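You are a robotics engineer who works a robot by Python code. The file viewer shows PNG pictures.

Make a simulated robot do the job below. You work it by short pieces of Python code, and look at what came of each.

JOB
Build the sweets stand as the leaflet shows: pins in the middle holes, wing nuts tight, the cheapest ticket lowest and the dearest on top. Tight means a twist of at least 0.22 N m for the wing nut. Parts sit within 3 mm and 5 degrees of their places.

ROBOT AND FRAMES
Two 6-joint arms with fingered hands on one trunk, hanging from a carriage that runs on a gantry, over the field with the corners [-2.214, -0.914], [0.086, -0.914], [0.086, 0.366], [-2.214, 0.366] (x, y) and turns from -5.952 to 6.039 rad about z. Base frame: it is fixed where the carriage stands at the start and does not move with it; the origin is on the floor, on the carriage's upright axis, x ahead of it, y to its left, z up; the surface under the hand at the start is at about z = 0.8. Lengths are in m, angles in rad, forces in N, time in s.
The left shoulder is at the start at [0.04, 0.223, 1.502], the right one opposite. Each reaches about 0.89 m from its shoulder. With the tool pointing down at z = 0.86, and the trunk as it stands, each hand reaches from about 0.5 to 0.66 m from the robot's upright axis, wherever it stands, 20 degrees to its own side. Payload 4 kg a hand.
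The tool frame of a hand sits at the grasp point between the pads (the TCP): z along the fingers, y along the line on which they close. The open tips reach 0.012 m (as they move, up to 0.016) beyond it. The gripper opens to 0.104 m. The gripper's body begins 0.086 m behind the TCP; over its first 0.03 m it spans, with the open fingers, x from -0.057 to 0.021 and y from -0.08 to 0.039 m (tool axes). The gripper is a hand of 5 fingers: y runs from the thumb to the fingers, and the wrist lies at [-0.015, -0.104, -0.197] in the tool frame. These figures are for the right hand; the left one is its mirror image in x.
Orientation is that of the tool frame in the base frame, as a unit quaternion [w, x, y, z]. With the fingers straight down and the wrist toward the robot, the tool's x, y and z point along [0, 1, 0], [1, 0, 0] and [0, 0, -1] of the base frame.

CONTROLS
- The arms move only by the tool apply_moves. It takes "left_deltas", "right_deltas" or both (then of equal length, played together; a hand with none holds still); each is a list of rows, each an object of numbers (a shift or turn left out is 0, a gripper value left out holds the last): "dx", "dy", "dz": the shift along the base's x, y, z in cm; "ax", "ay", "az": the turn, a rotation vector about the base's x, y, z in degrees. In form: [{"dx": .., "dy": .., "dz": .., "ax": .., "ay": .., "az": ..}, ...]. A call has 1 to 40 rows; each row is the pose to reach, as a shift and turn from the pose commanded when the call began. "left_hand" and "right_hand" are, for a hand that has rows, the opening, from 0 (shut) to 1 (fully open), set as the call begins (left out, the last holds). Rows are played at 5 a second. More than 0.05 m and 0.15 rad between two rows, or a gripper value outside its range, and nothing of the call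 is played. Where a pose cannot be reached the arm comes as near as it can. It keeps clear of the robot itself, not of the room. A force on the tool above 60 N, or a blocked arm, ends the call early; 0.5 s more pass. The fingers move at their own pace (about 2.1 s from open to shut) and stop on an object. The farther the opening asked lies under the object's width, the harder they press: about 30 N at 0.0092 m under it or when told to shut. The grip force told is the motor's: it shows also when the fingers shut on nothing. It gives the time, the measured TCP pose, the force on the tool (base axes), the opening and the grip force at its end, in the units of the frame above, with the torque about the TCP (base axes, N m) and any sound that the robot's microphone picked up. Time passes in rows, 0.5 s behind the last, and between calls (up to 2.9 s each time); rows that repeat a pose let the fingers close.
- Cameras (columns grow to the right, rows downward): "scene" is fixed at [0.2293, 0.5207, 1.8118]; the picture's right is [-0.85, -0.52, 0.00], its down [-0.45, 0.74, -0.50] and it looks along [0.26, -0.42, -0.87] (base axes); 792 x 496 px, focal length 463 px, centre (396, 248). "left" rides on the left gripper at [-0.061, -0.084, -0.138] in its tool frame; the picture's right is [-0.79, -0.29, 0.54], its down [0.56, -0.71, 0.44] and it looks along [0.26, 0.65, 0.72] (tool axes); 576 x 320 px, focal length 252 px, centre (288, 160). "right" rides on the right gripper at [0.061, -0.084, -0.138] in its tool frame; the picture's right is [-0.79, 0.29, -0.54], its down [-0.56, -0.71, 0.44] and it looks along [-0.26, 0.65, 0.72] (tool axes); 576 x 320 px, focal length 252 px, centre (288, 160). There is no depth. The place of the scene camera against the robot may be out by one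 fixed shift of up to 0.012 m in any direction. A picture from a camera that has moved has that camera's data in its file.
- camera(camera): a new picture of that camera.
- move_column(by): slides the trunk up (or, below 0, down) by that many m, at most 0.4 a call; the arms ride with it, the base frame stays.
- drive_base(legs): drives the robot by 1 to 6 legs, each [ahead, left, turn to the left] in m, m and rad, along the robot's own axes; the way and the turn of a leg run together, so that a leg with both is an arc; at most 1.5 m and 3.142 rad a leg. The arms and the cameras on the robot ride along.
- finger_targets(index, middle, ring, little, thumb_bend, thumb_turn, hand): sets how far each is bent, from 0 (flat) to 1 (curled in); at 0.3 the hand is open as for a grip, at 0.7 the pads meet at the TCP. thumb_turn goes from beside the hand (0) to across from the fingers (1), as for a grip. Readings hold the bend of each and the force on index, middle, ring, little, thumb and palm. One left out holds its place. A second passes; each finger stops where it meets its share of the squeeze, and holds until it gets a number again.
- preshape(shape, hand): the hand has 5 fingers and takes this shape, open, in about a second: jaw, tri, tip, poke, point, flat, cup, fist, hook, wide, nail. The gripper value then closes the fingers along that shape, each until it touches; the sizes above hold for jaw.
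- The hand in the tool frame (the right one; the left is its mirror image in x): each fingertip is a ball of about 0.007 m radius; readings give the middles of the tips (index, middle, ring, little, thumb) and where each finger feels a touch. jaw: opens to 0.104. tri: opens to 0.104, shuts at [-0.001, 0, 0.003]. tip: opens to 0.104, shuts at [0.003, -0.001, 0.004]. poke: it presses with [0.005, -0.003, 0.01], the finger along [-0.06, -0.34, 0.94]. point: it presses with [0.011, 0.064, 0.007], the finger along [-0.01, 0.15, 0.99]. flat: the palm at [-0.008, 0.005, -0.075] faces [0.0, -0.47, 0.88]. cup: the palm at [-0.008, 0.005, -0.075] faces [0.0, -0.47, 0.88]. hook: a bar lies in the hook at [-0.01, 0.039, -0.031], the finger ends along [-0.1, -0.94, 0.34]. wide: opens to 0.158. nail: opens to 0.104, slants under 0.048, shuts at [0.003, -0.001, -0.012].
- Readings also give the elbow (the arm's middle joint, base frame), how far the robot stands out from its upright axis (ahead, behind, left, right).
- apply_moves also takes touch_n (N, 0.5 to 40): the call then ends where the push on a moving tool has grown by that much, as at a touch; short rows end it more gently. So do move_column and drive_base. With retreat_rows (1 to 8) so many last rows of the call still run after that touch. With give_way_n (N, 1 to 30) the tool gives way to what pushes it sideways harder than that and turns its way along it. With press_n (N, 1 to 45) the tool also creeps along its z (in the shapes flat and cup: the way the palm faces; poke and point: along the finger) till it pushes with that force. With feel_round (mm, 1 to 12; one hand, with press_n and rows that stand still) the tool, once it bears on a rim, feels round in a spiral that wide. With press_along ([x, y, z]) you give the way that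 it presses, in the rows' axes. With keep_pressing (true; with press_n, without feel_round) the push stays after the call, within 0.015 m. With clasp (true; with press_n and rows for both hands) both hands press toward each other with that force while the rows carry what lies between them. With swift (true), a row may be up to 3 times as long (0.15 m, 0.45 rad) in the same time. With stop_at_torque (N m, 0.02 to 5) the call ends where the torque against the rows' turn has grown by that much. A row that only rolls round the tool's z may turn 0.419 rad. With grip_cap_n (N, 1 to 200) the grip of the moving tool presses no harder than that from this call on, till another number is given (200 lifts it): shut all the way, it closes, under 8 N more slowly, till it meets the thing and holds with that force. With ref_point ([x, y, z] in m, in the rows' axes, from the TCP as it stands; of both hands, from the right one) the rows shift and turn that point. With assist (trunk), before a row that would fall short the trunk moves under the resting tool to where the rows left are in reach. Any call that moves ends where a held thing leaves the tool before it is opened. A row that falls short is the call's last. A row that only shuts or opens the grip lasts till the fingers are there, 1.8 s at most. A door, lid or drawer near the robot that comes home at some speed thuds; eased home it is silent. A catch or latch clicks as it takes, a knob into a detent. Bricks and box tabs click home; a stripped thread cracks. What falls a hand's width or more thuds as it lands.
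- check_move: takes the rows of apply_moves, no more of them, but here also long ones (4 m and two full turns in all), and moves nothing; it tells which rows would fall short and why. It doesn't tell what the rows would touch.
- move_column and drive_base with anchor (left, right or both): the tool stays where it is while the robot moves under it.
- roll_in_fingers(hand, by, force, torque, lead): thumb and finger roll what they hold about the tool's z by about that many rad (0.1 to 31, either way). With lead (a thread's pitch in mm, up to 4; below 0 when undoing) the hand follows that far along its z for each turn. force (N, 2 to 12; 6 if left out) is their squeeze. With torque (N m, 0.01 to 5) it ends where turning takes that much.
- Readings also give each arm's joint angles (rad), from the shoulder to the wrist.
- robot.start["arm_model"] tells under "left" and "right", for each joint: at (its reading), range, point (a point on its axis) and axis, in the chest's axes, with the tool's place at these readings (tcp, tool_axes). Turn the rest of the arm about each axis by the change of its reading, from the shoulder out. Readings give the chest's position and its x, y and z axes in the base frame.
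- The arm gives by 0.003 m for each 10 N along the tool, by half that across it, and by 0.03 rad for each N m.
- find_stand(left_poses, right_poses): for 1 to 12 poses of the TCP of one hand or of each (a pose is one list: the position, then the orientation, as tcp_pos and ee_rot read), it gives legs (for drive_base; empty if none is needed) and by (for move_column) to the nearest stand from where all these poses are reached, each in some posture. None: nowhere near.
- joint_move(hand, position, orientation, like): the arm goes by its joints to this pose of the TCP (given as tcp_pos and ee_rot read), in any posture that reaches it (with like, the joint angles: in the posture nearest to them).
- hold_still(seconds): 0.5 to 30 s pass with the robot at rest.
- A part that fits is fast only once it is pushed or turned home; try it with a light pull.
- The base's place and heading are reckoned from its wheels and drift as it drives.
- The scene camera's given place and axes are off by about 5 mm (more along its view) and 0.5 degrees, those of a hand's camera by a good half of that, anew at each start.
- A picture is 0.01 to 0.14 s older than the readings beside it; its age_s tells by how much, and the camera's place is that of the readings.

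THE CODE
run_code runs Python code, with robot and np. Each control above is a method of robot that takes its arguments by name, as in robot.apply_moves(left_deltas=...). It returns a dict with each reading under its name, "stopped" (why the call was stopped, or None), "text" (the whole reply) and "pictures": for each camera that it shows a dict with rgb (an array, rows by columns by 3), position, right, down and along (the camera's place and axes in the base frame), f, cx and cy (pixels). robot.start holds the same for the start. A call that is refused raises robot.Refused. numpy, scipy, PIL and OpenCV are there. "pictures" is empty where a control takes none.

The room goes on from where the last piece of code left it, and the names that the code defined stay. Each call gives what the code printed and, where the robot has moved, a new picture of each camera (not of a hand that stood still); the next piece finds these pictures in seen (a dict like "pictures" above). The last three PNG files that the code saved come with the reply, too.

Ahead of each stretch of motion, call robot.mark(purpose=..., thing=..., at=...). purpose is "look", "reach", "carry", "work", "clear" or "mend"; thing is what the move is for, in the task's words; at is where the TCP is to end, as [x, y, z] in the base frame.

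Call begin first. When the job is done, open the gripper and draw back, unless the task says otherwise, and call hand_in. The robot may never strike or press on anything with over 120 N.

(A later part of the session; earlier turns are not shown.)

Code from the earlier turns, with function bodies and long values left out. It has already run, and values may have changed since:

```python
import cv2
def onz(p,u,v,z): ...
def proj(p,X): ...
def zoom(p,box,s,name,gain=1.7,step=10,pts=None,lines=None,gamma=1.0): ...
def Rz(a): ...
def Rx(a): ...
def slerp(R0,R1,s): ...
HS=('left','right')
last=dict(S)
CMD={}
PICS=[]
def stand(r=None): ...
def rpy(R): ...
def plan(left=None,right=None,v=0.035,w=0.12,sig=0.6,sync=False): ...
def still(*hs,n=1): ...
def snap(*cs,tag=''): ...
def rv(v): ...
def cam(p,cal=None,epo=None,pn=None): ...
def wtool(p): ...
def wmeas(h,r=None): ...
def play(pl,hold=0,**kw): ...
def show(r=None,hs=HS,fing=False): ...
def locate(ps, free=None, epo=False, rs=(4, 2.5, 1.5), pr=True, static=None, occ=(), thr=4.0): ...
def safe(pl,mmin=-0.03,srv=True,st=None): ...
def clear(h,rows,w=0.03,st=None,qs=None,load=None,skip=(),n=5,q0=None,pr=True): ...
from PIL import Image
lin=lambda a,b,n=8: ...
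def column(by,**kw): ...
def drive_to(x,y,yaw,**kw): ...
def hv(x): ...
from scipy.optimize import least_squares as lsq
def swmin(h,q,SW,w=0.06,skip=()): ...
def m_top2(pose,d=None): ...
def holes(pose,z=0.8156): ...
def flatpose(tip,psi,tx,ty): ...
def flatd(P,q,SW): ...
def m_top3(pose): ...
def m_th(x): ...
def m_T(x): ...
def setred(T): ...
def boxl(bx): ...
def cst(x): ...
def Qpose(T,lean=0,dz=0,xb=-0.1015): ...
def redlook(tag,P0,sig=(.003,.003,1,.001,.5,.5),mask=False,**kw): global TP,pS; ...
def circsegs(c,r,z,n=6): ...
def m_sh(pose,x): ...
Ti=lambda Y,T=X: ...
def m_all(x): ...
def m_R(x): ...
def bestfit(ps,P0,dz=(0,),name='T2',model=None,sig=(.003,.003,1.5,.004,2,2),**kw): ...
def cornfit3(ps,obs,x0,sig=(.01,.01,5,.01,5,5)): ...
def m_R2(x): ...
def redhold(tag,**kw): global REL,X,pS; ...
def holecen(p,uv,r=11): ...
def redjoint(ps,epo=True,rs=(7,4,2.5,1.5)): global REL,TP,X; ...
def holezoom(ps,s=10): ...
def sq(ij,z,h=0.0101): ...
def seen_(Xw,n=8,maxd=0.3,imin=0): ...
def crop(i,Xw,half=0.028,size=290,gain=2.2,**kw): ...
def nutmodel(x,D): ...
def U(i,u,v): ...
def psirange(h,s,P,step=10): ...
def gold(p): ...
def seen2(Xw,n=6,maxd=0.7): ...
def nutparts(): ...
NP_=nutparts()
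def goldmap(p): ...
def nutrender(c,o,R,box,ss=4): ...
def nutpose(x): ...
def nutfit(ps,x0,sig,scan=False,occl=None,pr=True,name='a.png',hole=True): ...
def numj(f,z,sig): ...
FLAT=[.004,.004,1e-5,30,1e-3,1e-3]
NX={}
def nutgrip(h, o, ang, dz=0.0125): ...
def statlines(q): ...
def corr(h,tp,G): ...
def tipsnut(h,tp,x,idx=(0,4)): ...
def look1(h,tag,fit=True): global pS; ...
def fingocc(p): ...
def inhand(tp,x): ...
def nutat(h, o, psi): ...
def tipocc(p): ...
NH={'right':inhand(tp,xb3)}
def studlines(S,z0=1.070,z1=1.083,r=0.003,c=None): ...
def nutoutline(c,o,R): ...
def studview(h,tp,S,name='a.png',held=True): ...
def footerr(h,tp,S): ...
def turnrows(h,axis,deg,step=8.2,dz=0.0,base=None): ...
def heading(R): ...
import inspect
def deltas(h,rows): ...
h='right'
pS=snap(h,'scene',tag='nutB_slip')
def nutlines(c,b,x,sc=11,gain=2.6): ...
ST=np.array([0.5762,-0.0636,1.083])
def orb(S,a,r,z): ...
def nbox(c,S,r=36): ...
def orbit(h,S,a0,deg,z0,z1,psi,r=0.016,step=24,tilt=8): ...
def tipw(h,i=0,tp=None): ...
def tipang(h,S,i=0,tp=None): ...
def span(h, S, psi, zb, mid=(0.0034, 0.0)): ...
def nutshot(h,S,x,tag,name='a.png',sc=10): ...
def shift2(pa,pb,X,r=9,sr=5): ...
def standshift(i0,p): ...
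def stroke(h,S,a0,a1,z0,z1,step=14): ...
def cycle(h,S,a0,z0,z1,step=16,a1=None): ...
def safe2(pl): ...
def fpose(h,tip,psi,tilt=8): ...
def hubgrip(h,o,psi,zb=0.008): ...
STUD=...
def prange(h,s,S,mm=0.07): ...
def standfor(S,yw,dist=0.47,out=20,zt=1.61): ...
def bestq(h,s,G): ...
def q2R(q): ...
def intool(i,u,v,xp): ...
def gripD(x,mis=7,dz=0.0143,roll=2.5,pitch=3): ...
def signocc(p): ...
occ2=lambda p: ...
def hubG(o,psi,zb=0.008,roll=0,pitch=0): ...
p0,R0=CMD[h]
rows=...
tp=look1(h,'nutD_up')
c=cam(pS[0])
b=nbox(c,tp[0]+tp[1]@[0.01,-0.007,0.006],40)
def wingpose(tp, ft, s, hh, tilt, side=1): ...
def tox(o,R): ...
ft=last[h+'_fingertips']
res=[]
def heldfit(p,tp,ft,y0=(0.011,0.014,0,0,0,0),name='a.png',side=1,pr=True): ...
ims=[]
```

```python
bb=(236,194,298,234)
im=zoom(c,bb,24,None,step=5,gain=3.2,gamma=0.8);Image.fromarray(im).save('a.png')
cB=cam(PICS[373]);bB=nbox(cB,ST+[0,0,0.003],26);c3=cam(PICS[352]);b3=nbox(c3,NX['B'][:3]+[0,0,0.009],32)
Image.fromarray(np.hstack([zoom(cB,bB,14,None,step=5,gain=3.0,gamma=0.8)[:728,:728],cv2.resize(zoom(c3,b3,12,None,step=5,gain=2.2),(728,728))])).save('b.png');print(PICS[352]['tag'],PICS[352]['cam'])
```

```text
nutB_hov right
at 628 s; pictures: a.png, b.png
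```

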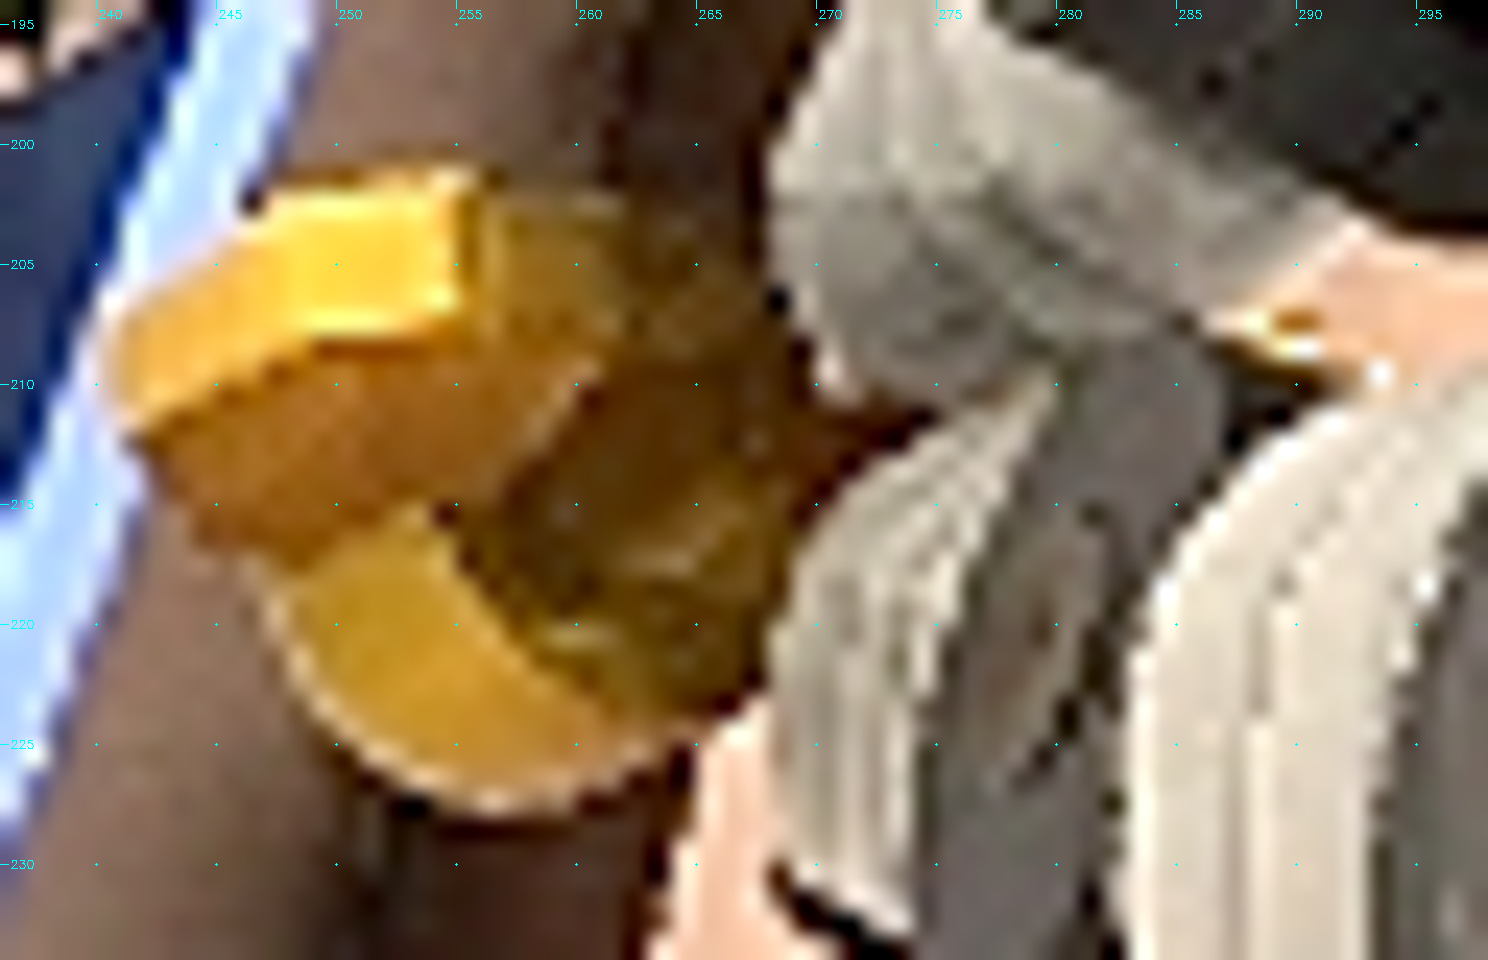

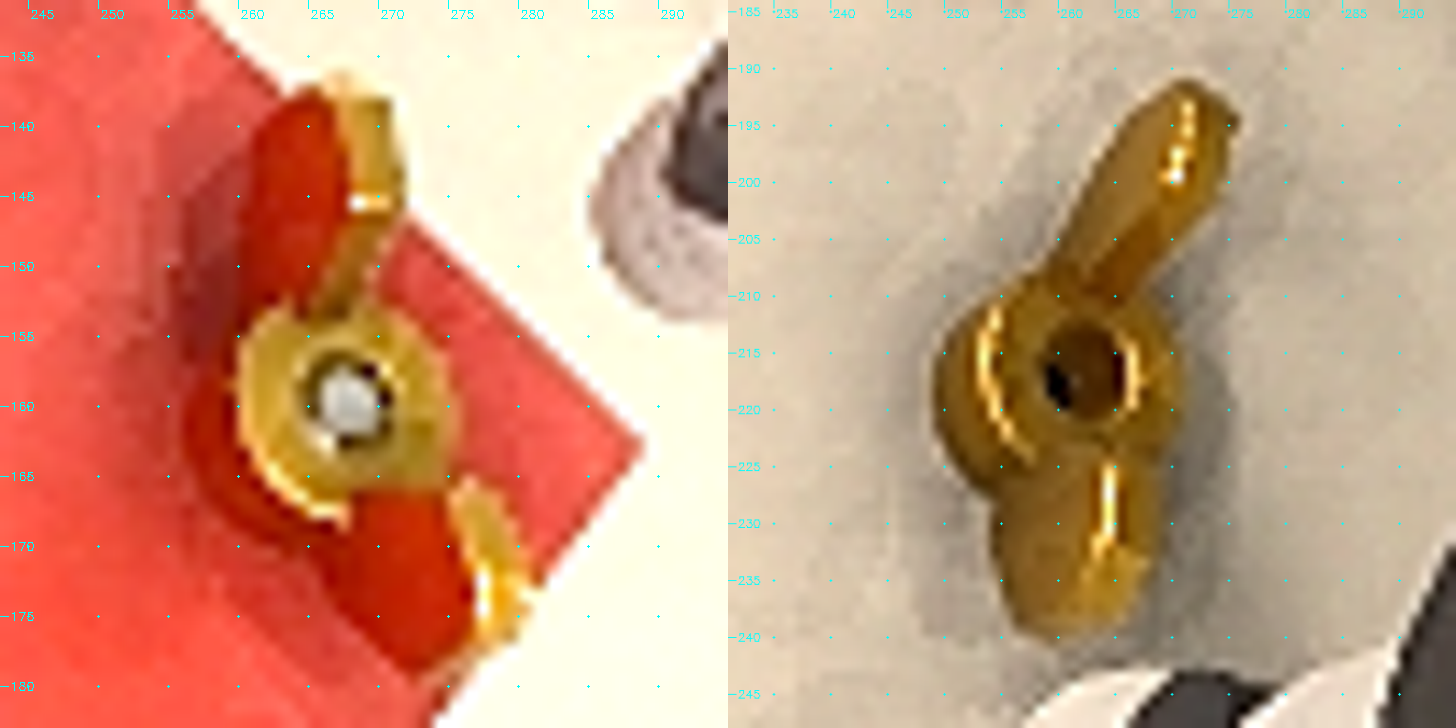

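```python
def lmfit(c,x0,top,bot,pts,prior,sig=(.003,.003,.003,8,12,12),pr=True):
    a=np.linspace(0,2*np.pi,361);x0=np.array(x0,float);sig=np.array(sig)
    def res(z):
        x=x0+z*sig;o,R=nutpose(x);out=[]
        for P,zz,rr in((top,.0078,.0071),(bot,.0003,.0071)):
            C=proj(c,o+np.c_[rr*np.cos(a),rr*np.sin(a),np.full(len(a),zz)]@R.T);m=C.mean(0)
            for p in P:
                j=np.linalg.norm(C-p,axis=1).argmin();t=C[(j+1)%360]-C[j-1];n=np.array([t[1],-t[0]])/np.linalg.norm(t);out.append((p-C[j])@n/0.45)
        for X,u,sg in pts:out+=list((proj(c,o+R@np.array(X))-u)/sg)
        return np.r_[out,prior(o,R),z*0.3]
    s=lsq(res,np.zeros(6),diff_step=1e-3,x_scale=1.0,jac='3-point');x=x0+s.x*sig
    if pr:print(np.round(x,4),'+-',np.round(np.sqrt(np.diag(np.linalg.inv(s.jac.T@s.jac)))*sig,4),'cost %.1f'%s.cost,'axis',np.round(nutpose(x)[1][:,2],3));print(np.round(s.fun,1))
    return x
top=np.array([(253.9,215.5),(255.3,218),(257.3,221),(259.7,222.9),(262.3,224.2),(265,224.2),(267.3,223.0),(264,203.5)])
bot=np.array([(246.3,217.8),(247.6,221),(249.5,224.3),(252,226.6),(255,227.8),(258,228),(261,227)])
x0=tox(*wingpose(tp,ft,0.010,0.014,8));o,R=nutpose(x0)
sn=-1 if proj(c,o+R@[.015,0,.018])[0]>proj(c,o+R@[-.015,0,.018])[0] else 1   # sign of the near wing
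sf=1 if proj(c,o+R@[0,.002,.018])[1]>proj(c,o+R@[0,-.002,.018])[1] else -1   # side of the visible face
t=0.0019*sf
pts=[((sn*.0095,t,.0175),(261,208.7),.9),((sn*.0143,t,.0186),(255.3,207.8),.7),((sn*.018,t,.0155),(248.7,208.6),.7),((sn*.018,t,.0095),(241.7,212),.9),
     ((sn*.0143,-t,.0186),(255.7,201.5),.7),((sn*.018,-t,.0155),(247.2,202.2),.7),((sn*.018,-t,.0095),(240.2,207),1.1),((-sn*.0143,-t,.0186),(290.5,207.3),1.2),((0,0,.0078),(262.3,213.2),1.2)]
Tw=[tp[0]+tp[1]@np.array(ft[i]) for i in(0,4)]
def prior(o,R):
    m=R.T@((Tw[0]+Tw[1])/2-o);n=R.T@(Tw[0]-Tw[1]);n/=np.linalg.norm(n);return [m[1]/0.0008,(abs(m[0])-0.011)/0.003,(m[2]-0.014)/0.002,n[0]/0.2,n[2]/0.2]
x=lmfit(c,x0,top,bot,pts,prior);print(tipsnut(h,tp,x),inhand(tp,x))
prof=[(.006,.002),(.015,.0065),(.018,.0095),(.018,.0155),(.0143,.0186),(.0095,.0175),(.0062,.0105),(.006,.008)]
for k,sg in((1,1),(2,-1)):NP_[k]=np.array([[sg*a,y,b_] for a,b_ in prof for y in(-.0019,.0019)])
Image.fromarray(nutlines(c,bb,x,sc=22,gain=3.2)).save('a.png')
```

```text
[   0.5599   -0.3276    0.9199 -154.6165   -1.5705    3.5409] +- [0.0007 0.0007 0.0011 0.9508 1.0064 0.7014] cost 9.7 axis [-0.044 -0.051  0.998]
[-1.  -0.3 -0.6 -0.2 -0.4  0.2  0.9 -1.9 -0.5  0.1 -0.3 -0.3  0.  -0.3 -1.4  0.1  0.6  1.  -0.3 -1.6  0.1 -0.4  0.3 -0.6 -0.  -0.3  0.5  0.6 -0.7 -1.5  0.3
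 -0.1  0.3  0.7 -0.3 -1.4  0.2  0.2  0.   0.2  0.4  0.1 -0.1  0.1]
[[10.5  7.6 11.4]
 [ 9.9 -6.5 10.8]] (array([ 0.0136, -0.0105,  0.0119]), array([[-0.8611,  0.4823, -0.1609],
       [ 0.4551,  0.8723,  0.1787],
       [ 0.2266,  0.0807, -0.9706]]))
at 628 s; pictures: a.png
```

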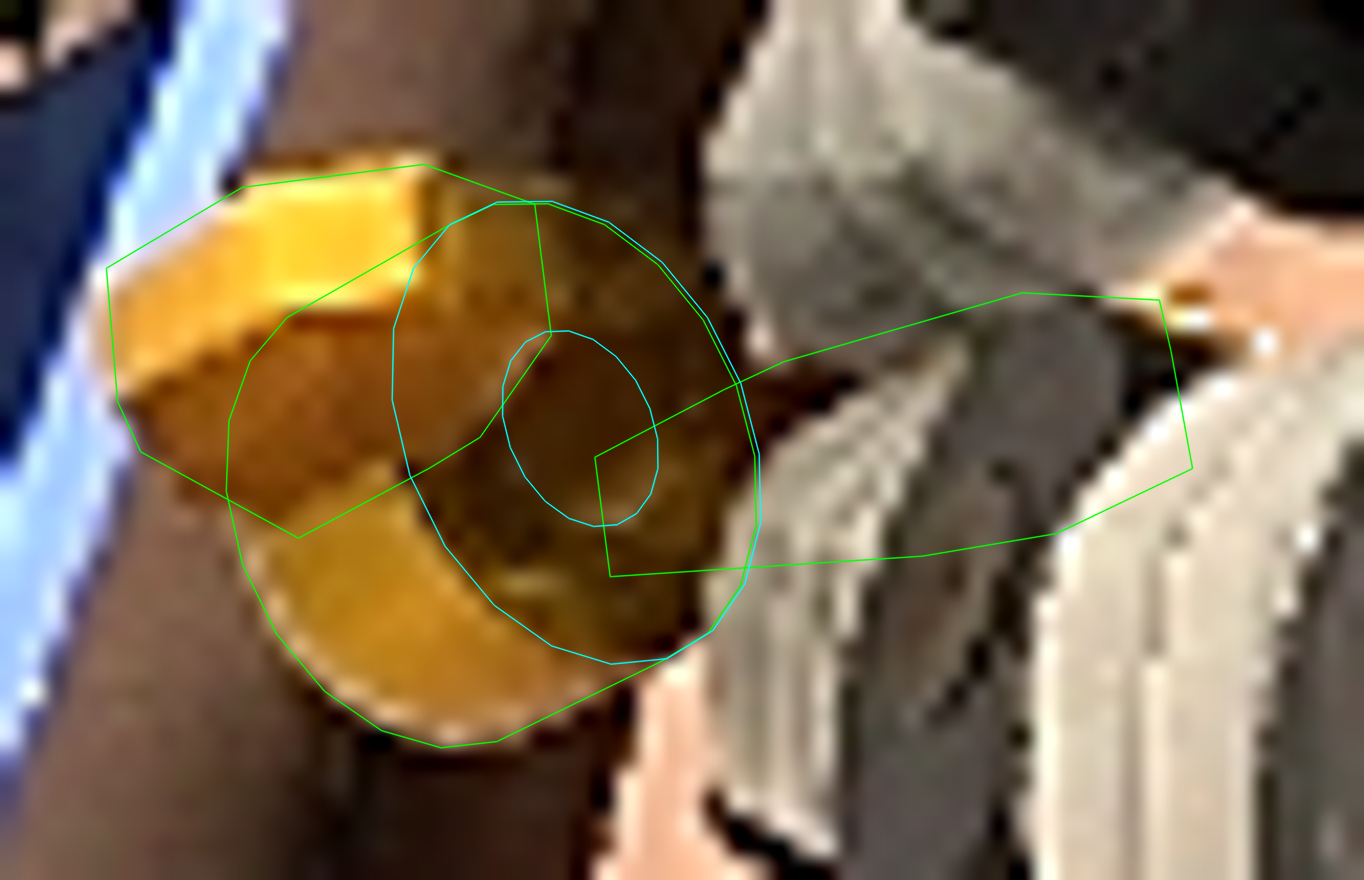

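```python
o,R=nutpose(x);rayd=(o-c['position'])/np.linalg.norm(o-c['position']);x[:3]=o+rayd*0.002
NH[h]=inhand(tp,x);print(np.round(NH[h][0]*1000,1),tipsnut(h,tp,x).tolist())
FT0=[np.array(ft[i]) for i in(0,4)];REFPIC=pS[0]
s0=stand();s1=np.array([s0[0],s0[1],1.622,s0[3]]);s2=np.array([-0.011,0.012,1.622,np.radians(55)])
print([round(swmin(k,last[k+'_joint angles'],lin(s1,s2,7),0.03),3) for k in HS],prange(h,s2,STUD['FL']))
robot.mark(purpose='carry',thing='wing nut',at=list(STUD['FL']+[0,0,0.01]))
r=column(1.622-s0[2])
if not r['stopped']:
    r=drive_to(s2[0],s2[1],s2[3]);show(fing=False)
    pS=snap(h,'scene',tag='atFL');locate(pS[:1],epo=True,rs=(9,5,2.5,1.5));standshift(372,pS[1])
    zoom(cam(pS[0]),(100,0,500,320),3,'a.png',step=0,gain=2,lines=statlines(pS[0]));
```

```text
[13.  -9.6 13.6] [[9.3, 7.0, 12.9], [8.6, -7.1, 12.3]]
[np.float64(0.134), np.float64(0.064)] (-85, 175, np.float64(0.21))
t 630.9 stopped: None | stand [-0.012  0.022  1.622  0.535]
  left [0.4304 0.6025 1.2904] [-13.9  47.9 111.1] err [ 0.7  2.  -0.3] [-0.2  0.1 -0.2] F [-0.1, -0.3, 0.5] T [0.01, 0.02, 0.0] w 0.0657 g 0.0 q [ 0.88  0.13  0.    1.04  0.3  -1.77  1.56]
  right [ 0.547  -0.337   1.1373] [ -7.1  -7.3 -92.6] err [-0.7 -0.9 -0.8] [-0.3  0.1  0.6] F [-0.1, -0.3, 0.8] T [0.01, 0.01, -0.02] w 0.0 g 3.6 q [ 0.    0.57  0.    1.47 -0.07 -1.96  1.96]
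   stops so far: 1, the hardest at 65 N
t 632.6 stopped: None | stand [-0.012  0.013  1.621  0.954]
  left [0.1594 0.7213 1.2909] [-14.1  47.9 135. ] err [0. 0. 0.] [0. 0. 0.] F [0.1, -0.1, -1.1] T [-0.01, -0.02, 0.01] w 0.0657 g 0.1 q [ 0.88  0.13  0.    1.04  0.3  -1.77  1.56]
  right [ 0.6473 -0.0889  1.1365] [ -7.1  -7.3 -68.6] err [0. 0. 0.] [0. 0. 0.] F [-0.1, -0.1, -0.2] T [-0.02, -0.01, 0.02] w 0.0 g 3.2 q [ 0.    0.57  0.    1.47 -0.07 -1.96  1.96]
   stops so far: 1, the hardest at 65 N
t 632.6 stopped: None | stand [-0.012  0.013  1.621  0.954]
  left [0.1594 0.7213 1.2909] [-14.1  47.9 135. ] err [0. 0. 0.] [0. 0. 0.] F [0.1, -0.1, -1.1] T [-0.01, -0.02, 0.01] w 0.0657 g 0.1 q [ 0.88  0.13  0.    1.04  0.3  -1.77  1.56]
  right [ 0.6473 -0.0889  1.1365] [ -7.1  -7.3 -68.6] err [0. 0. 0.] [0. 0. 0.] F [-0.1, -0.1, -0.2] T [-0.02, -0.01, 0.02] w 0.0 g 3.2 q [ 0.    0.57  0.    1.47 -0.07 -1.96  1.96]
   stops so far: 1, the hardest at 65 N
epo [ 0.0026 -0.0017 -0.005 ] r/TR:8(0.04)
base NL [-0.  -0.1]  base FL [ 0.2 -0.2]  base hold [-0.2  0.5]  top NL [ 0.5 -0.4]  top FL [ 1.  -0.9]  top NR [ 0.4 -0.9]  leaflet [ 0. -0.]
at 633 s; pictures: scene, right, left, a.png
```

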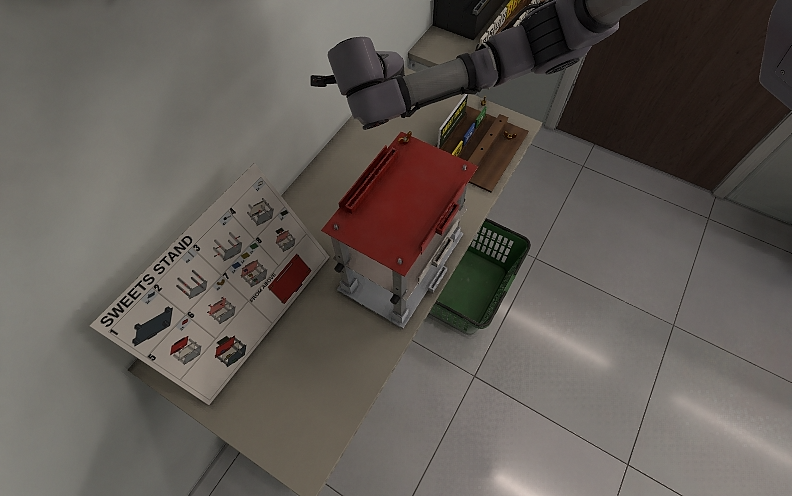

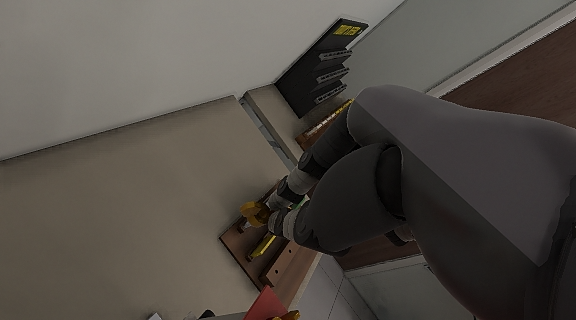

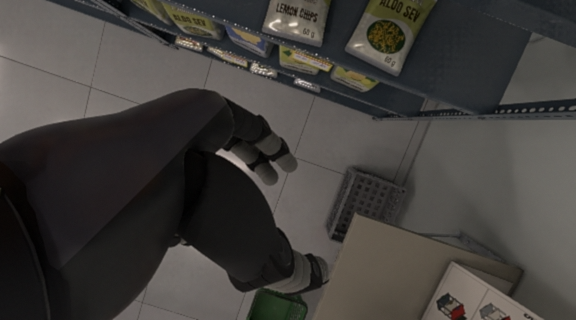

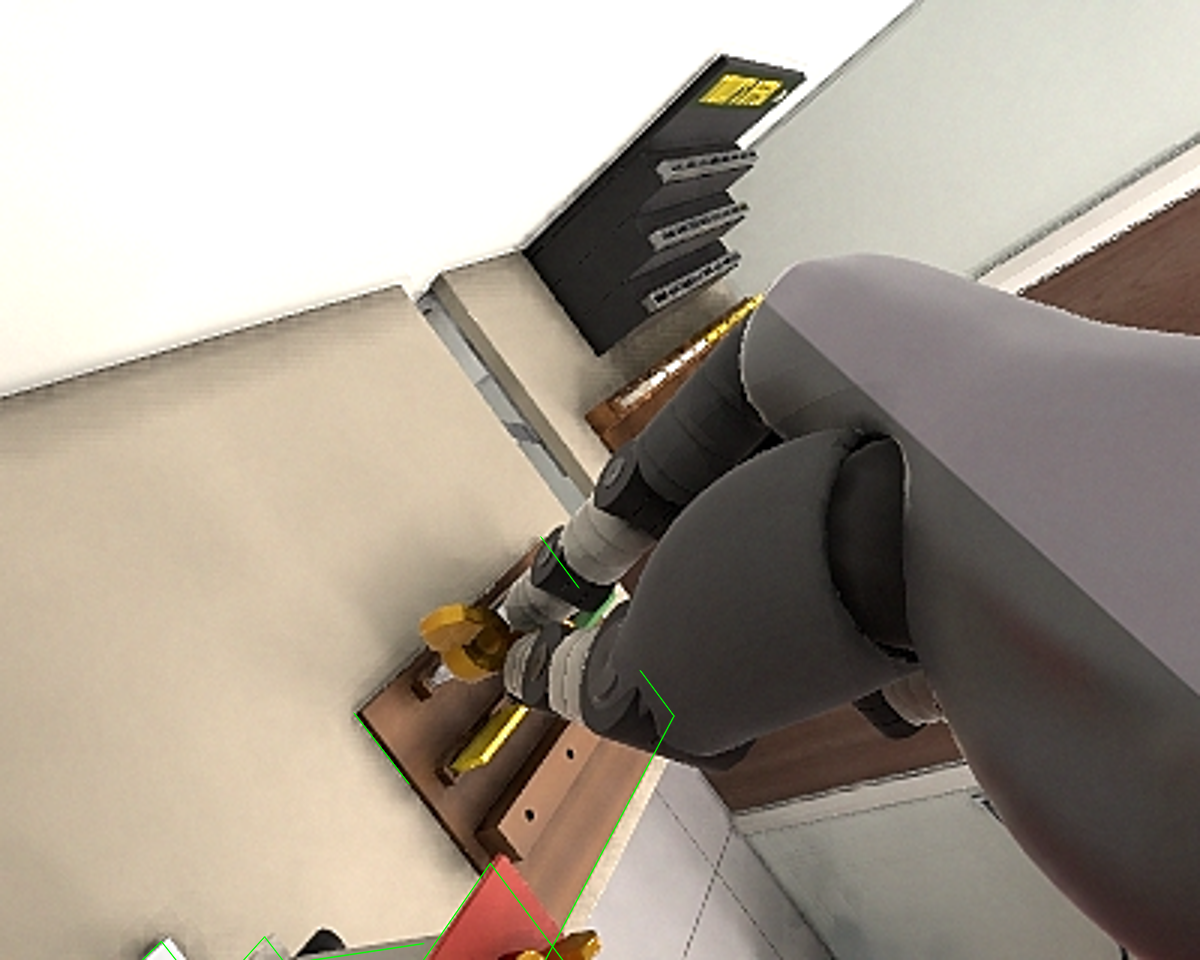

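```python
CMD[h]=wmeas(h);S=STUD['FL'].copy()
H=nutat(h,S+[0,0,0.010],100);print(H[0],rpy(H[1]))
p0,R0=CMD[h]
wp=[]
for t in(0.2,0.4,0.6,0.8):
    g=nutat(h,S,-66+166*t);wp.append((p0+(H[0]-p0)*[min(1,t*1.25),min(1,t*1.15),t*t*0.6],g[1]))
pl=plan(right=wp+[H],v=0.03,w=0.14,sig=0.6);safe(pl);clear(h,pl[h],w=0.002,load=(np.array([NH[h][0]+NH[h][1]@[a,0,z_] for a,z_ in((0,.006),(.013,.013),(-.013,.013))]),np.array([.008,.006,.006])))
```

```text
[0.5884 0.1953 1.11  ] [ -9.3 -10.2 100.8]
  right 24 rows m 0.06 |q6| 0.79 dq 0.21 end [ 0.02  0.56  0.    1.6   1.12 -0.96 -1.  ]
  clear right post11-load0 8mm@23; post11-hand24 15mm@23; redT-load0 21mm@23; redTs-load0 24mm@16; redTb-load0 26mm@13
at 633 s; pictures: scene
```

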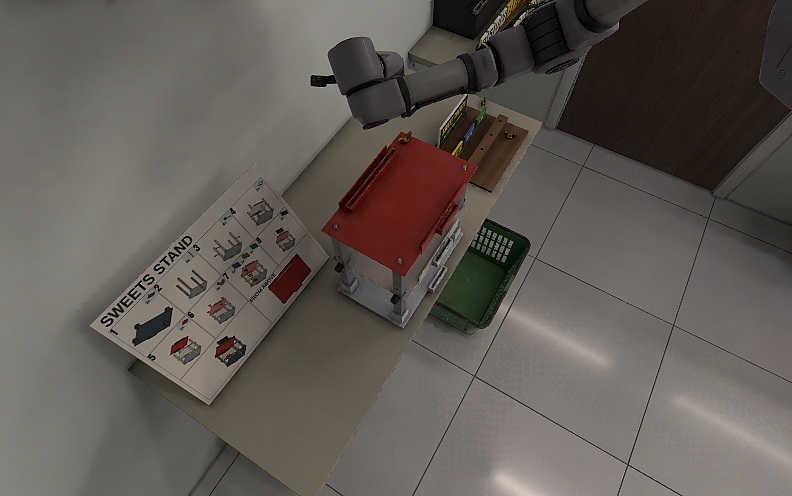

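```python
r=play(pl);show(hs=(h,),fing=True)
pS=snap(h,'scene',tag='nutD_over');locate(pS[:1],epo=True,rs=(7,4,2.5,1.5));tp=wtool(pS[0]);c=cam(pS[0])
def heldx(tp):return tox(tp[0]+tp[1]@NH[h][0],tp[1]@NH[h][1])
def overview(S,name='a.png'):
    c=cam(pS[0]);tp=wtool(pS[0]);b=nbox(c,S+[0,0,0.008],34);x=heldx(tp)
    im=nutlines(c,b,x,sc=11)
    for a,b_ in studlines(S,c=c):
        u=np.round(((proj(c,np.array([a,b_]))-np.array(b[:2]))*11-0.5)*16).astype(int);cv2.line(im,tuple(u[0]),tuple(u[1]),(255,255,0),1,cv2.LINE_AA,4)
    cs=cam(pS[1]);b2=nbox(cs,S+[0,0,0.012],17);i2=nutlines(cs,b2,x,sc=22,gain=2.2)
    for a,b_ in studlines(S,c=cs):
        u=np.round(((proj(cs,np.array([a,b_]))-np.array(b2[:2]))*22-0.5)*16).astype(int);cv2.line(i2,tuple(u[0]),tuple(u[1]),(255,255,0),1,cv2.LINE_AA,4)
    Image.fromarray(np.vstack([np.hstack([zoom(c,b,11,None,step=10,gain=2.6),im]),np.hstack([zoom(cs,b2,22,None,step=10,gain=2.2),i2])])).save(name);print('foot-stud',np.round((x[:3]-S)*1000,1));return b
b=overview(S)
```

```text
t 637.9 stopped: None | stand [-0.012  0.013  1.621  0.954]
  right [0.5883 0.1947 1.1103] [ -9.4 -10.4 101.2] err [-0.2 -0.6  0.3] [ 0.2 -0.   0.4] F [-0.5, 0.7, -0.2] T [-0.01, -0.03, -0.02] w 0.0 g 4.0 q [ 0.02  0.56  0.    1.6   1.11 -0.96 -1.01]
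    ff [5.7, 0.0, 0.0, 0.0, 5.6, 0.0] tips [[0.0063, 0.003, 0.0038], [-0.01, -0.0034, -0.0561], [-0.0268, -0.0056, -0.0645], [-0.043, -0.008, -0.0687], [-0.0004, -0.0101, 0.0028]]
   stops so far: 1, the hardest at 65 N
epo [ 0.0033  0.0007 -0.0099] r/TT:34(0.16)
foot-stud [ 1.1  2.4 10.5]
at 638 s; pictures: scene, right, a.png
```

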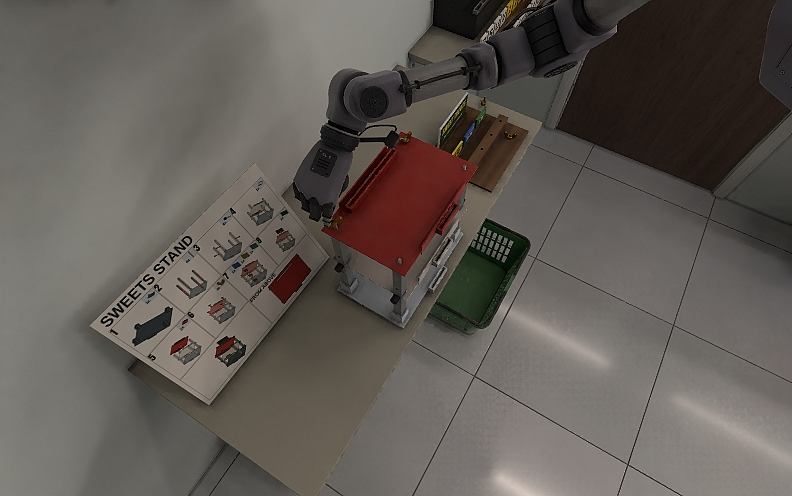

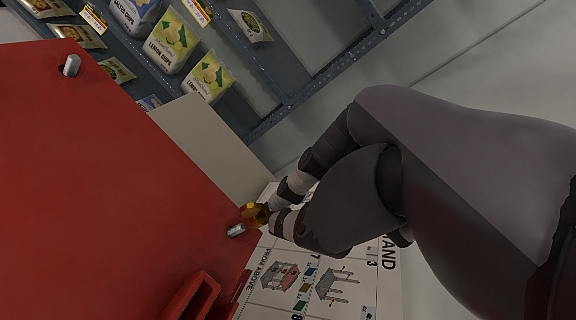

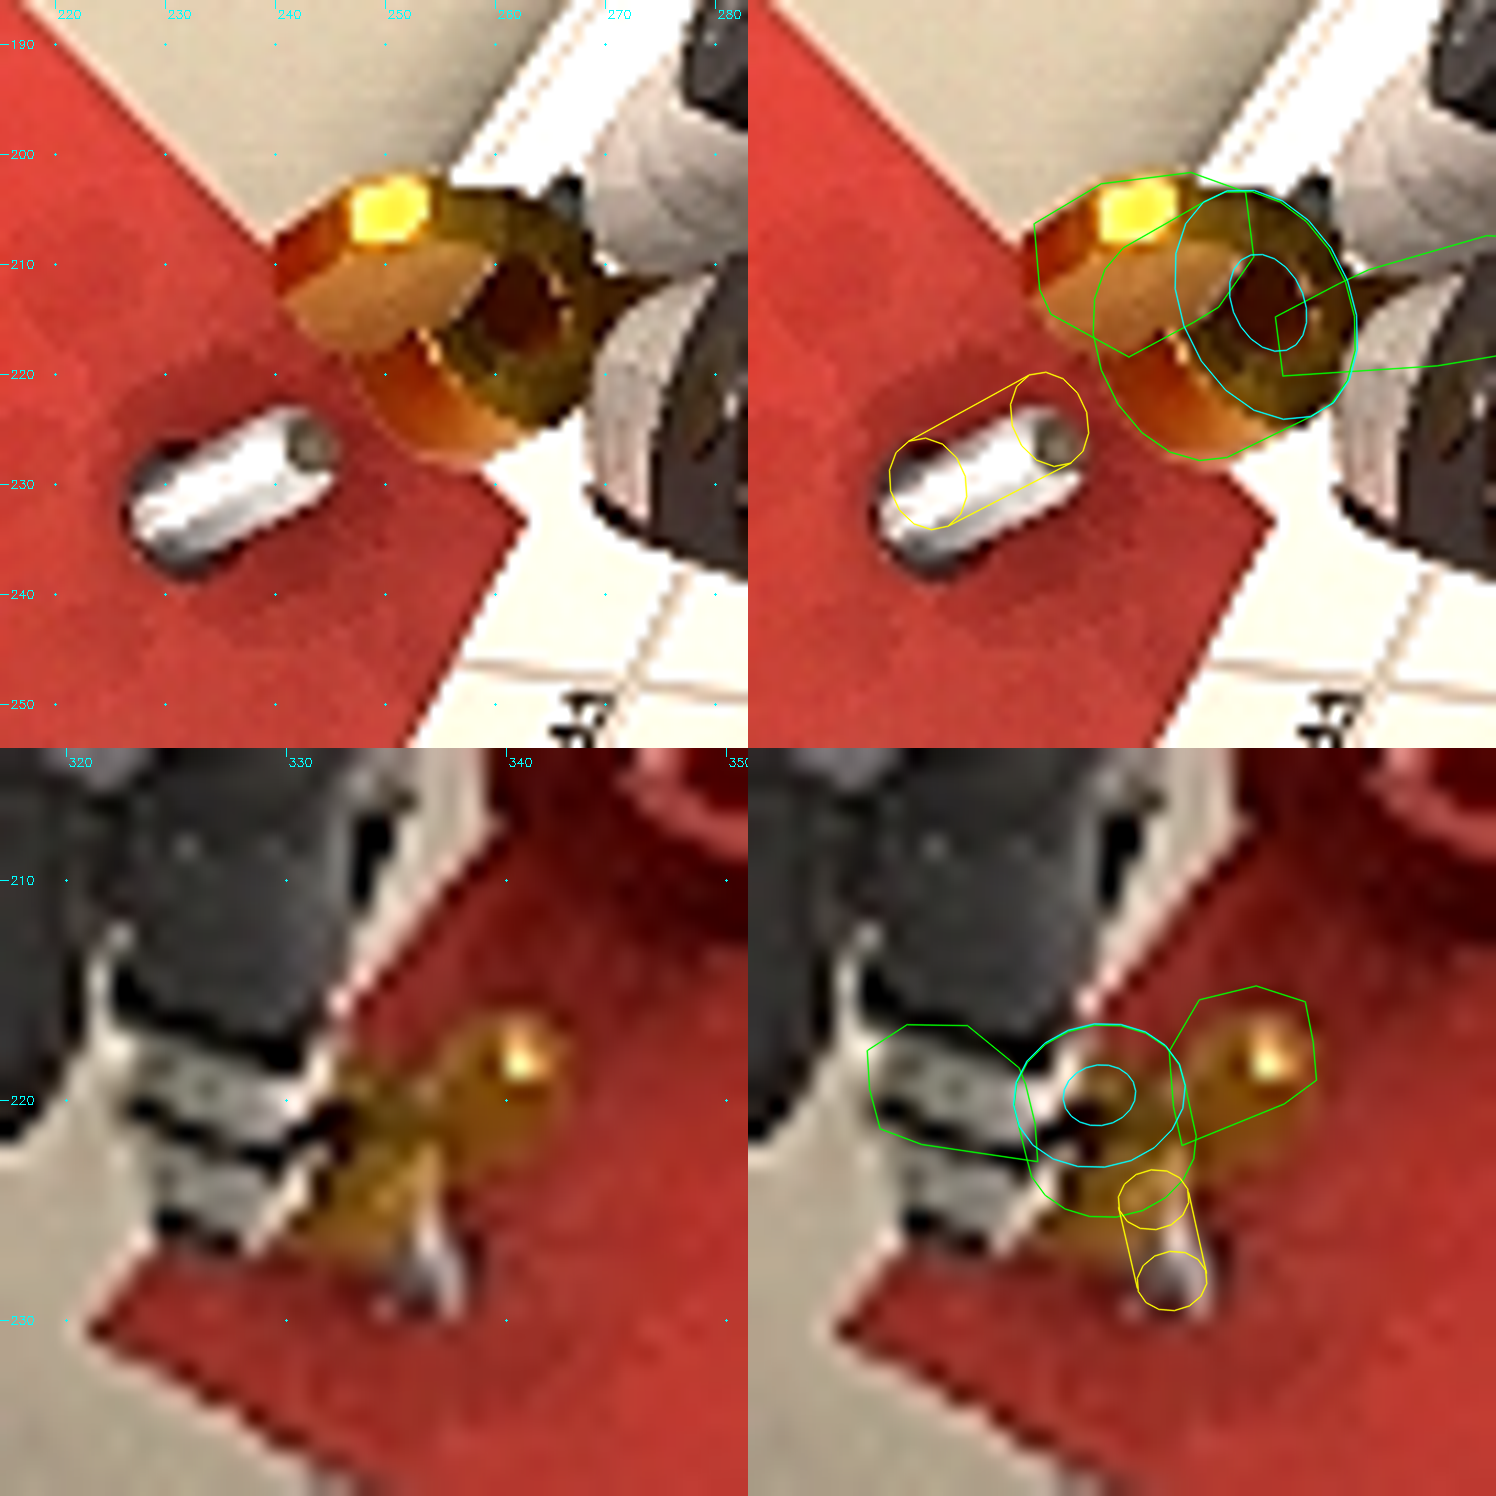

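```python
Sm=onz(c,243.2,226.2,1.083);print('stud tip',Sm,(Sm-S)*1000,'base',(onz(c,231.0,232.2,1.070)-S)*1000)
cs=cam(pS[1]);i0=[p['i'] for p in PICS if p['tag']=='atFL' and p['cam']=='scene'][0]
b2=nbox(cs,S+[0,0,0.012],17);print(b2)
top=np.array([(253.0,216),(254.6,219),(256.6,221.7),(259.2,223.8),(262,225),(264.5,225),(266.5,224),(262,203.2),(265.5,205),(268.5,209)])
bot=np.array([(246.3,219.5),(247.8,222.5),(250,225.5),(253,227.6),(256.5,228.3),(259,227.8)])
pts=[((sn*.0095,t,.0175),(260.2,209),.9),((sn*.0143,t,.0186),(254,207.8),.7),((sn*.018,t,.0155),(247.3,208.8),.7),((sn*.018,t,.0095),(240.5,213),.9),
     ((sn*.0143,-t,.0186),(253.8,201.7),.7),((sn*.018,-t,.0155),(246.3,203),.7),((sn*.018,-t,.0095),(239.5,207.8),1.1),((0,0,.0078),(261.8,213.6),.7)]
t=0.0019*sf;pts=[((X[0],np.sign(k)*t if k else 0,X[2]),u,s_) for (X,u,s_),k in zip(pts,(1,1,1,1,-1,-1,-1,0))]
ft=last[h+'_fingertips'];Tw=[tp[0]+tp[1]@np.array(ft[i]) for i in(0,4)]
xs=lmfit(c,heldx(tp),top,bot,pts,prior);rayd=(xs[:3]-c['position']);rayd/=np.linalg.norm(rayd);print(rayd,inhand(tp,xs)[0],NH[h][0])
ims=[zoom(cam(PICS[i0]),b2,15,None,step=5,gain=2.2,lines=studlines(Sm,c=cs))]
for d in(2,5):
    x=xs.copy();x[:3]+=rayd*d/1000;ims.append(nutlines(cs,b2,x,sc=15,gain=2.2));print(d,np.round((x[:3]-Sm)*1000,1),tipsnut(h,tp,x).tolist())
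Image.fromarray(np.hstack(ims)).save('a.png')
```

```text
stud tip [0.5805 0.1859 1.083 ] [ 1.2709 -0.8262  0.    ] base [  0.6569  -1.5701 -13.    ]
(317, 204, 351, 238)
[ 0.5796  0.1877  1.095  37.3322  1.9677 -1.5801] +- [0.0005 0.0009 0.001  1.0682 1.1188 0.7058] cost 11.0 axis [-0.001 -0.044  0.999]
[-1.3 -0.7 -0.7 -0.6 -0.7 -0.5  0.2 -1.2 -1.5 -0.9 -0.3  0.1 -0.1 -0.3 -0.3 -0.6 -0.4  1.1  0.8  0.7 -1.7  0.5 -0.4 -0.6  0.4  0.5 -0.8 -0.1  0.3 -1.3 -0.
  0.4  1.1 -0.  -1.6  0.  -0.1 -0.1 -0.1  0.2 -0.   0.  -0. ]
[ 0.2923  0.6337 -0.7162] [ 0.0137 -0.0106  0.0118] [ 0.013  -0.0096  0.0136]
2 [-0.4  3.  10.6] [[9.8, 7.6, 12.3], [9.6, -7.1, 12.5]]
5 [0.5 4.9 8.4] [[8.0, 6.7, 14.5], [7.8, -8.0, 14.7]]
at 638 s; pictures: a.png
```

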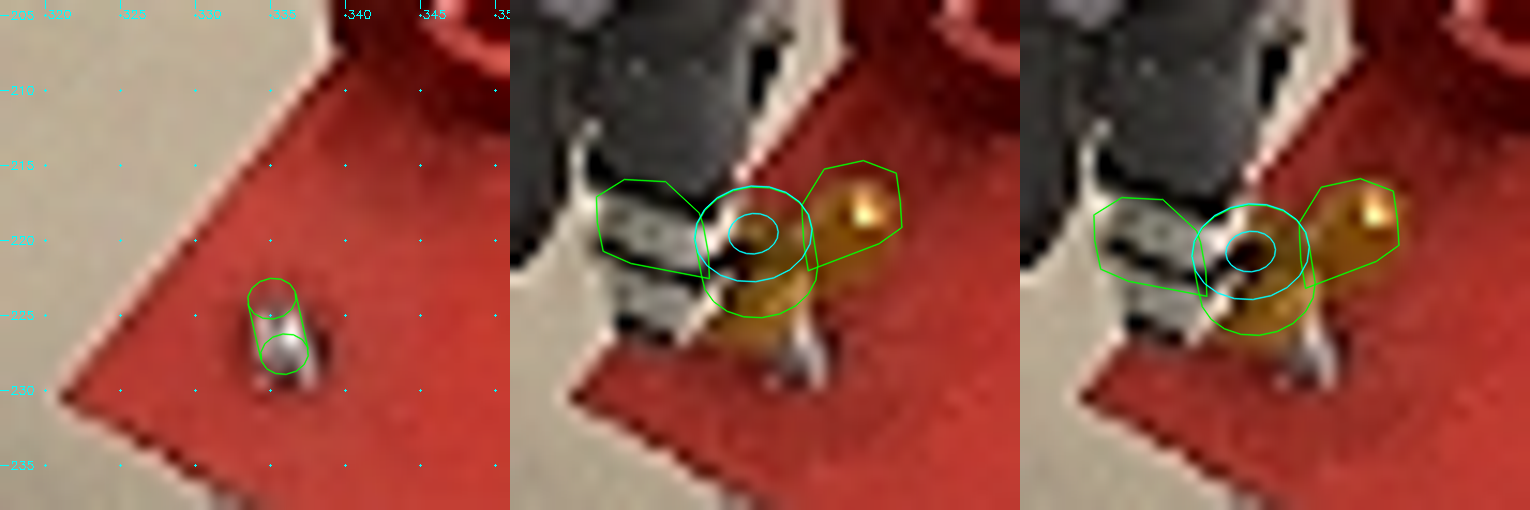

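```python
x=xs.copy();x[:3]+=rayd*0.0025;NH[h]=inhand(tp,x);S=Sm.copy()
G=nutat(h,S+[0,0,0.003],100);T=corr(h,tp,G);p0,R0=CMD[h];print((T[0]-p0)*1000)
T=(T[0]+[0,0.0007,0.0005],T[1])
r=play({h:[(p0+(T[0]-p0)*[.7,.7,.45],slerp(R0,T[1],.6)),T]});show(hs=(h,),fing=True)
tp=look1(h,'nutD_over2');c=cam(pS[0]);b=overview(S)
```

```text
[ 0.2833 -2.56   -7.6503]
t 638.6 stopped: None | stand [-0.012  0.013  1.621  0.954]
  right [0.5891 0.1956 1.104 ] [ -8.9  -7.6 100.4] err [0.4 2.1 1.1] [-0.1 -0.2 -0.2] F [-0.5, -0.1, 0.1] T [-0.01, -0.02, -0.01] w 0.0 g 4.4 q [ 0.04  0.53  0.    1.59  1.05 -1.   -0.98]
    ff [5.8, 0.0, 0.1, 0.0, 5.9, 0.1] tips [[0.0063, 0.003, 0.0038], [-0.01, -0.0034, -0.0561], [-0.0268, -0.0056, -0.0628], [-0.0432, -0.0079, -0.0684], [-0.0004, -0.0101, 0.0028]]
   stops so far: 1, the hardest at 65 N
foot-stud [-0.2  0.2  4.3]
at 639 s; pictures: scene, right, a.png
```

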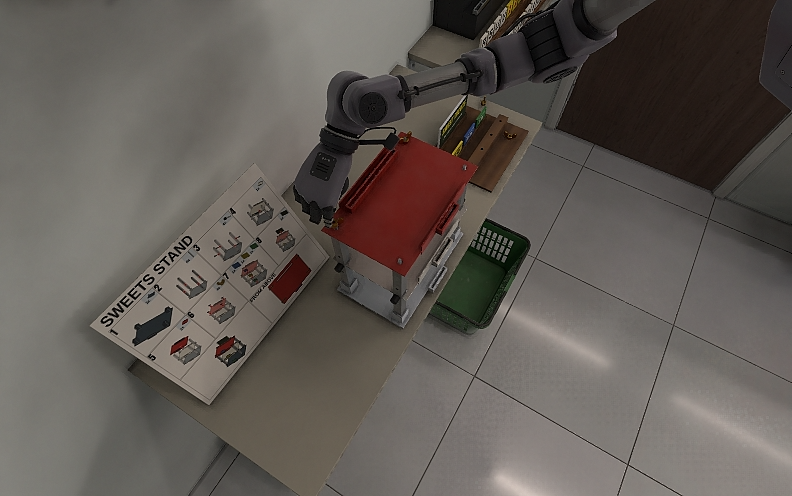

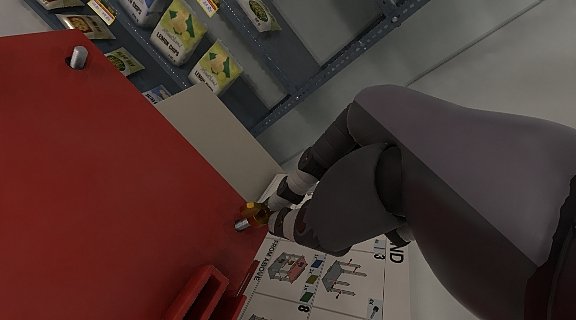

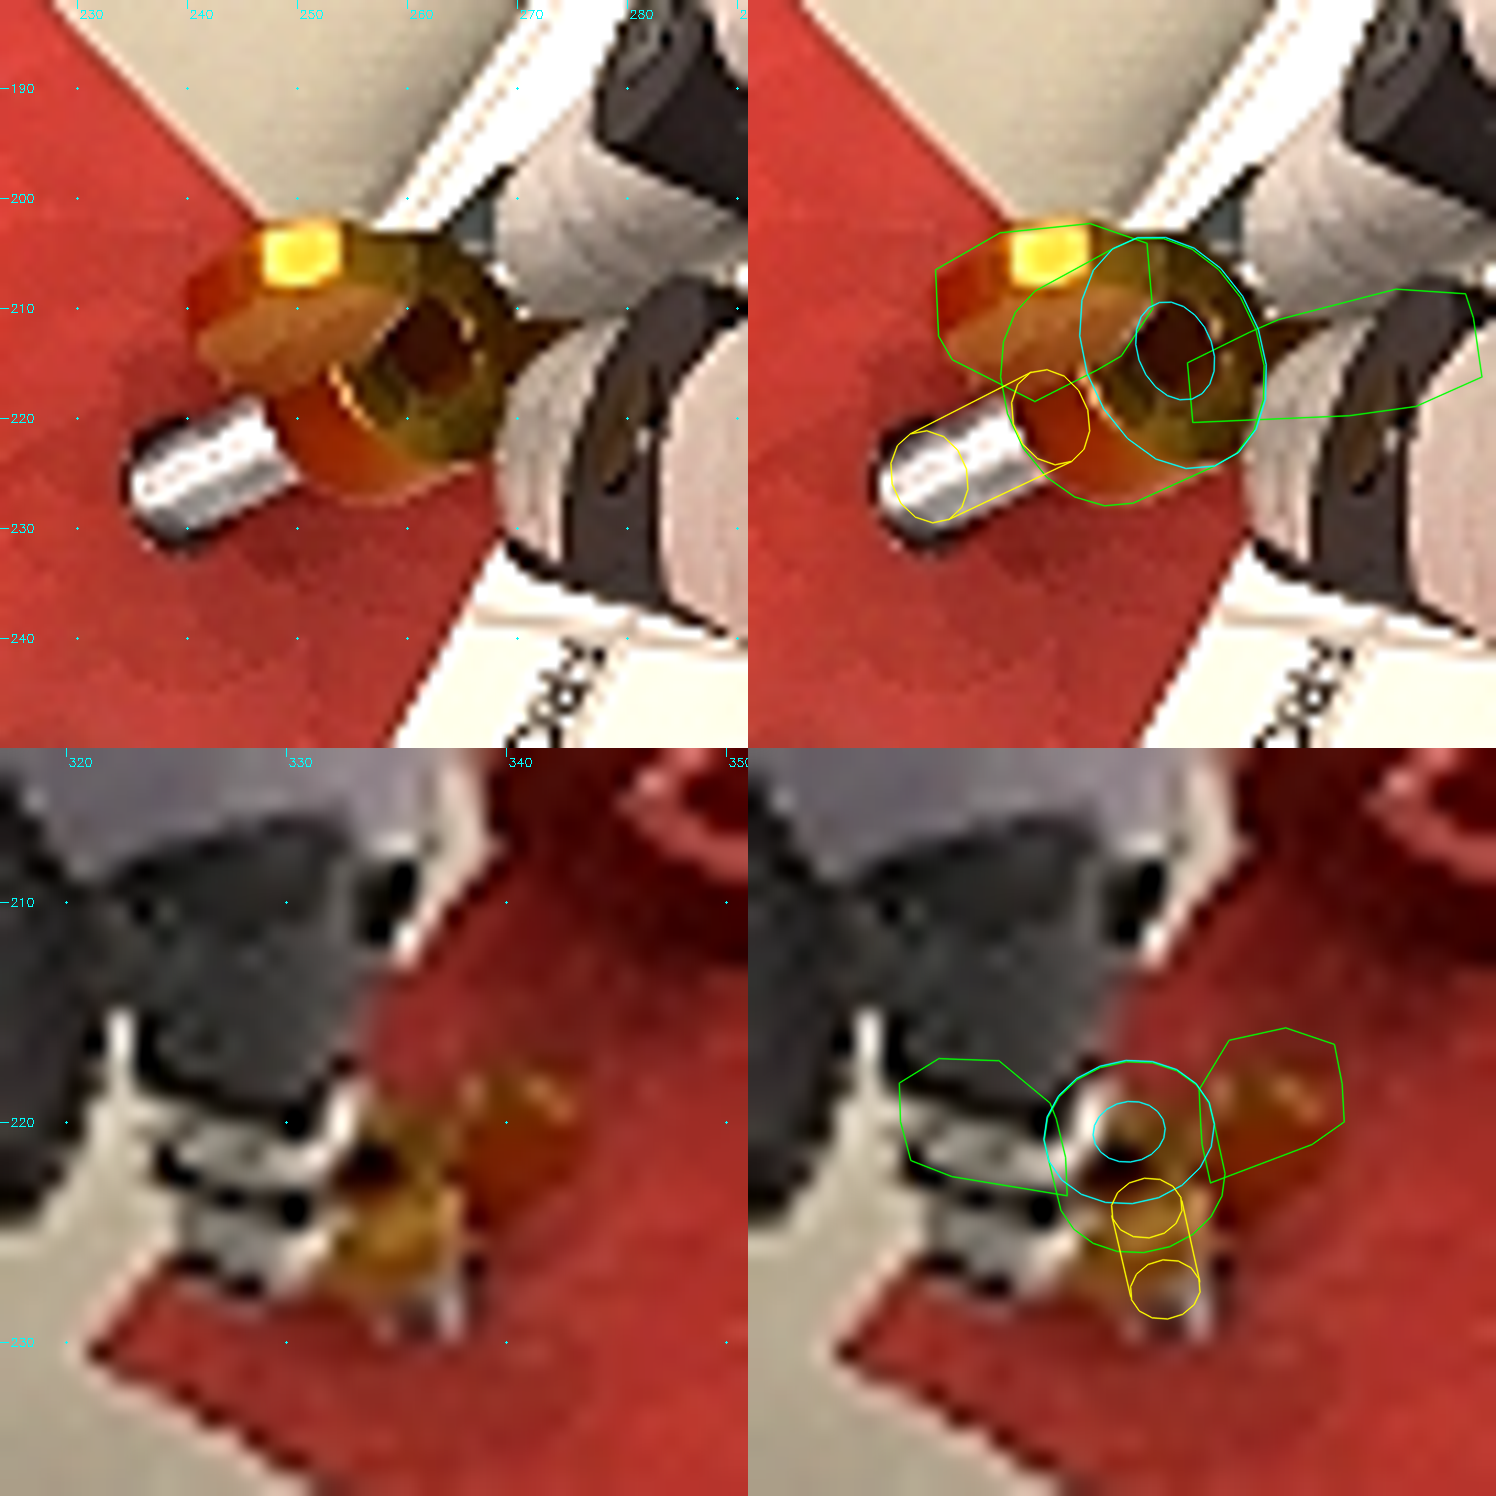

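```python
z0=wmeas(h)[0][2]
r=play(still(h,n=6),press_n=1.8,press_along=[0,0,-1]);show(hs=(h,),fing=True);print('sank',(z0-wmeas(h)[0][2])*1000,last.get(h+'_touch'))
tp=look1(h,'nutD_on');c=cam(pS[0]);b=overview(S)
```

```text
t 640.0 stopped: None | stand [-0.012  0.013  1.621  0.954]
  right [0.5916 0.1965 1.1001] [ -8.9  -7.6 100.3] err [0. 0. 0.] [0. 0. 0.] F [0.1, 1.0, 1.7] T [-0.01, 0.03, 0.01] w 0.0 g 3.7 q [ 0.04  0.52  0.    1.58  1.05 -1.   -1.  ]
    ff [6.1, 0.0, 0.0, 0.0, 6.1, 0.0] tips [[0.0063, 0.003, 0.0038], [-0.01, -0.0034, -0.0561], [-0.0268, -0.0056, -0.0628], [-0.0432, -0.0079, -0.0684], [-0.0004, -0.0101, 0.0028]]
   stops so far: 1, the hardest at 65 N
sank 3.9000000000000146 [[0.0042, -0.0017, 0.0046], None, None, None, [0.0017, -0.0056, 0.0034]]
foot-stud [1.  0.5 0. ]
at 640 s; pictures: scene, right, a.png
```

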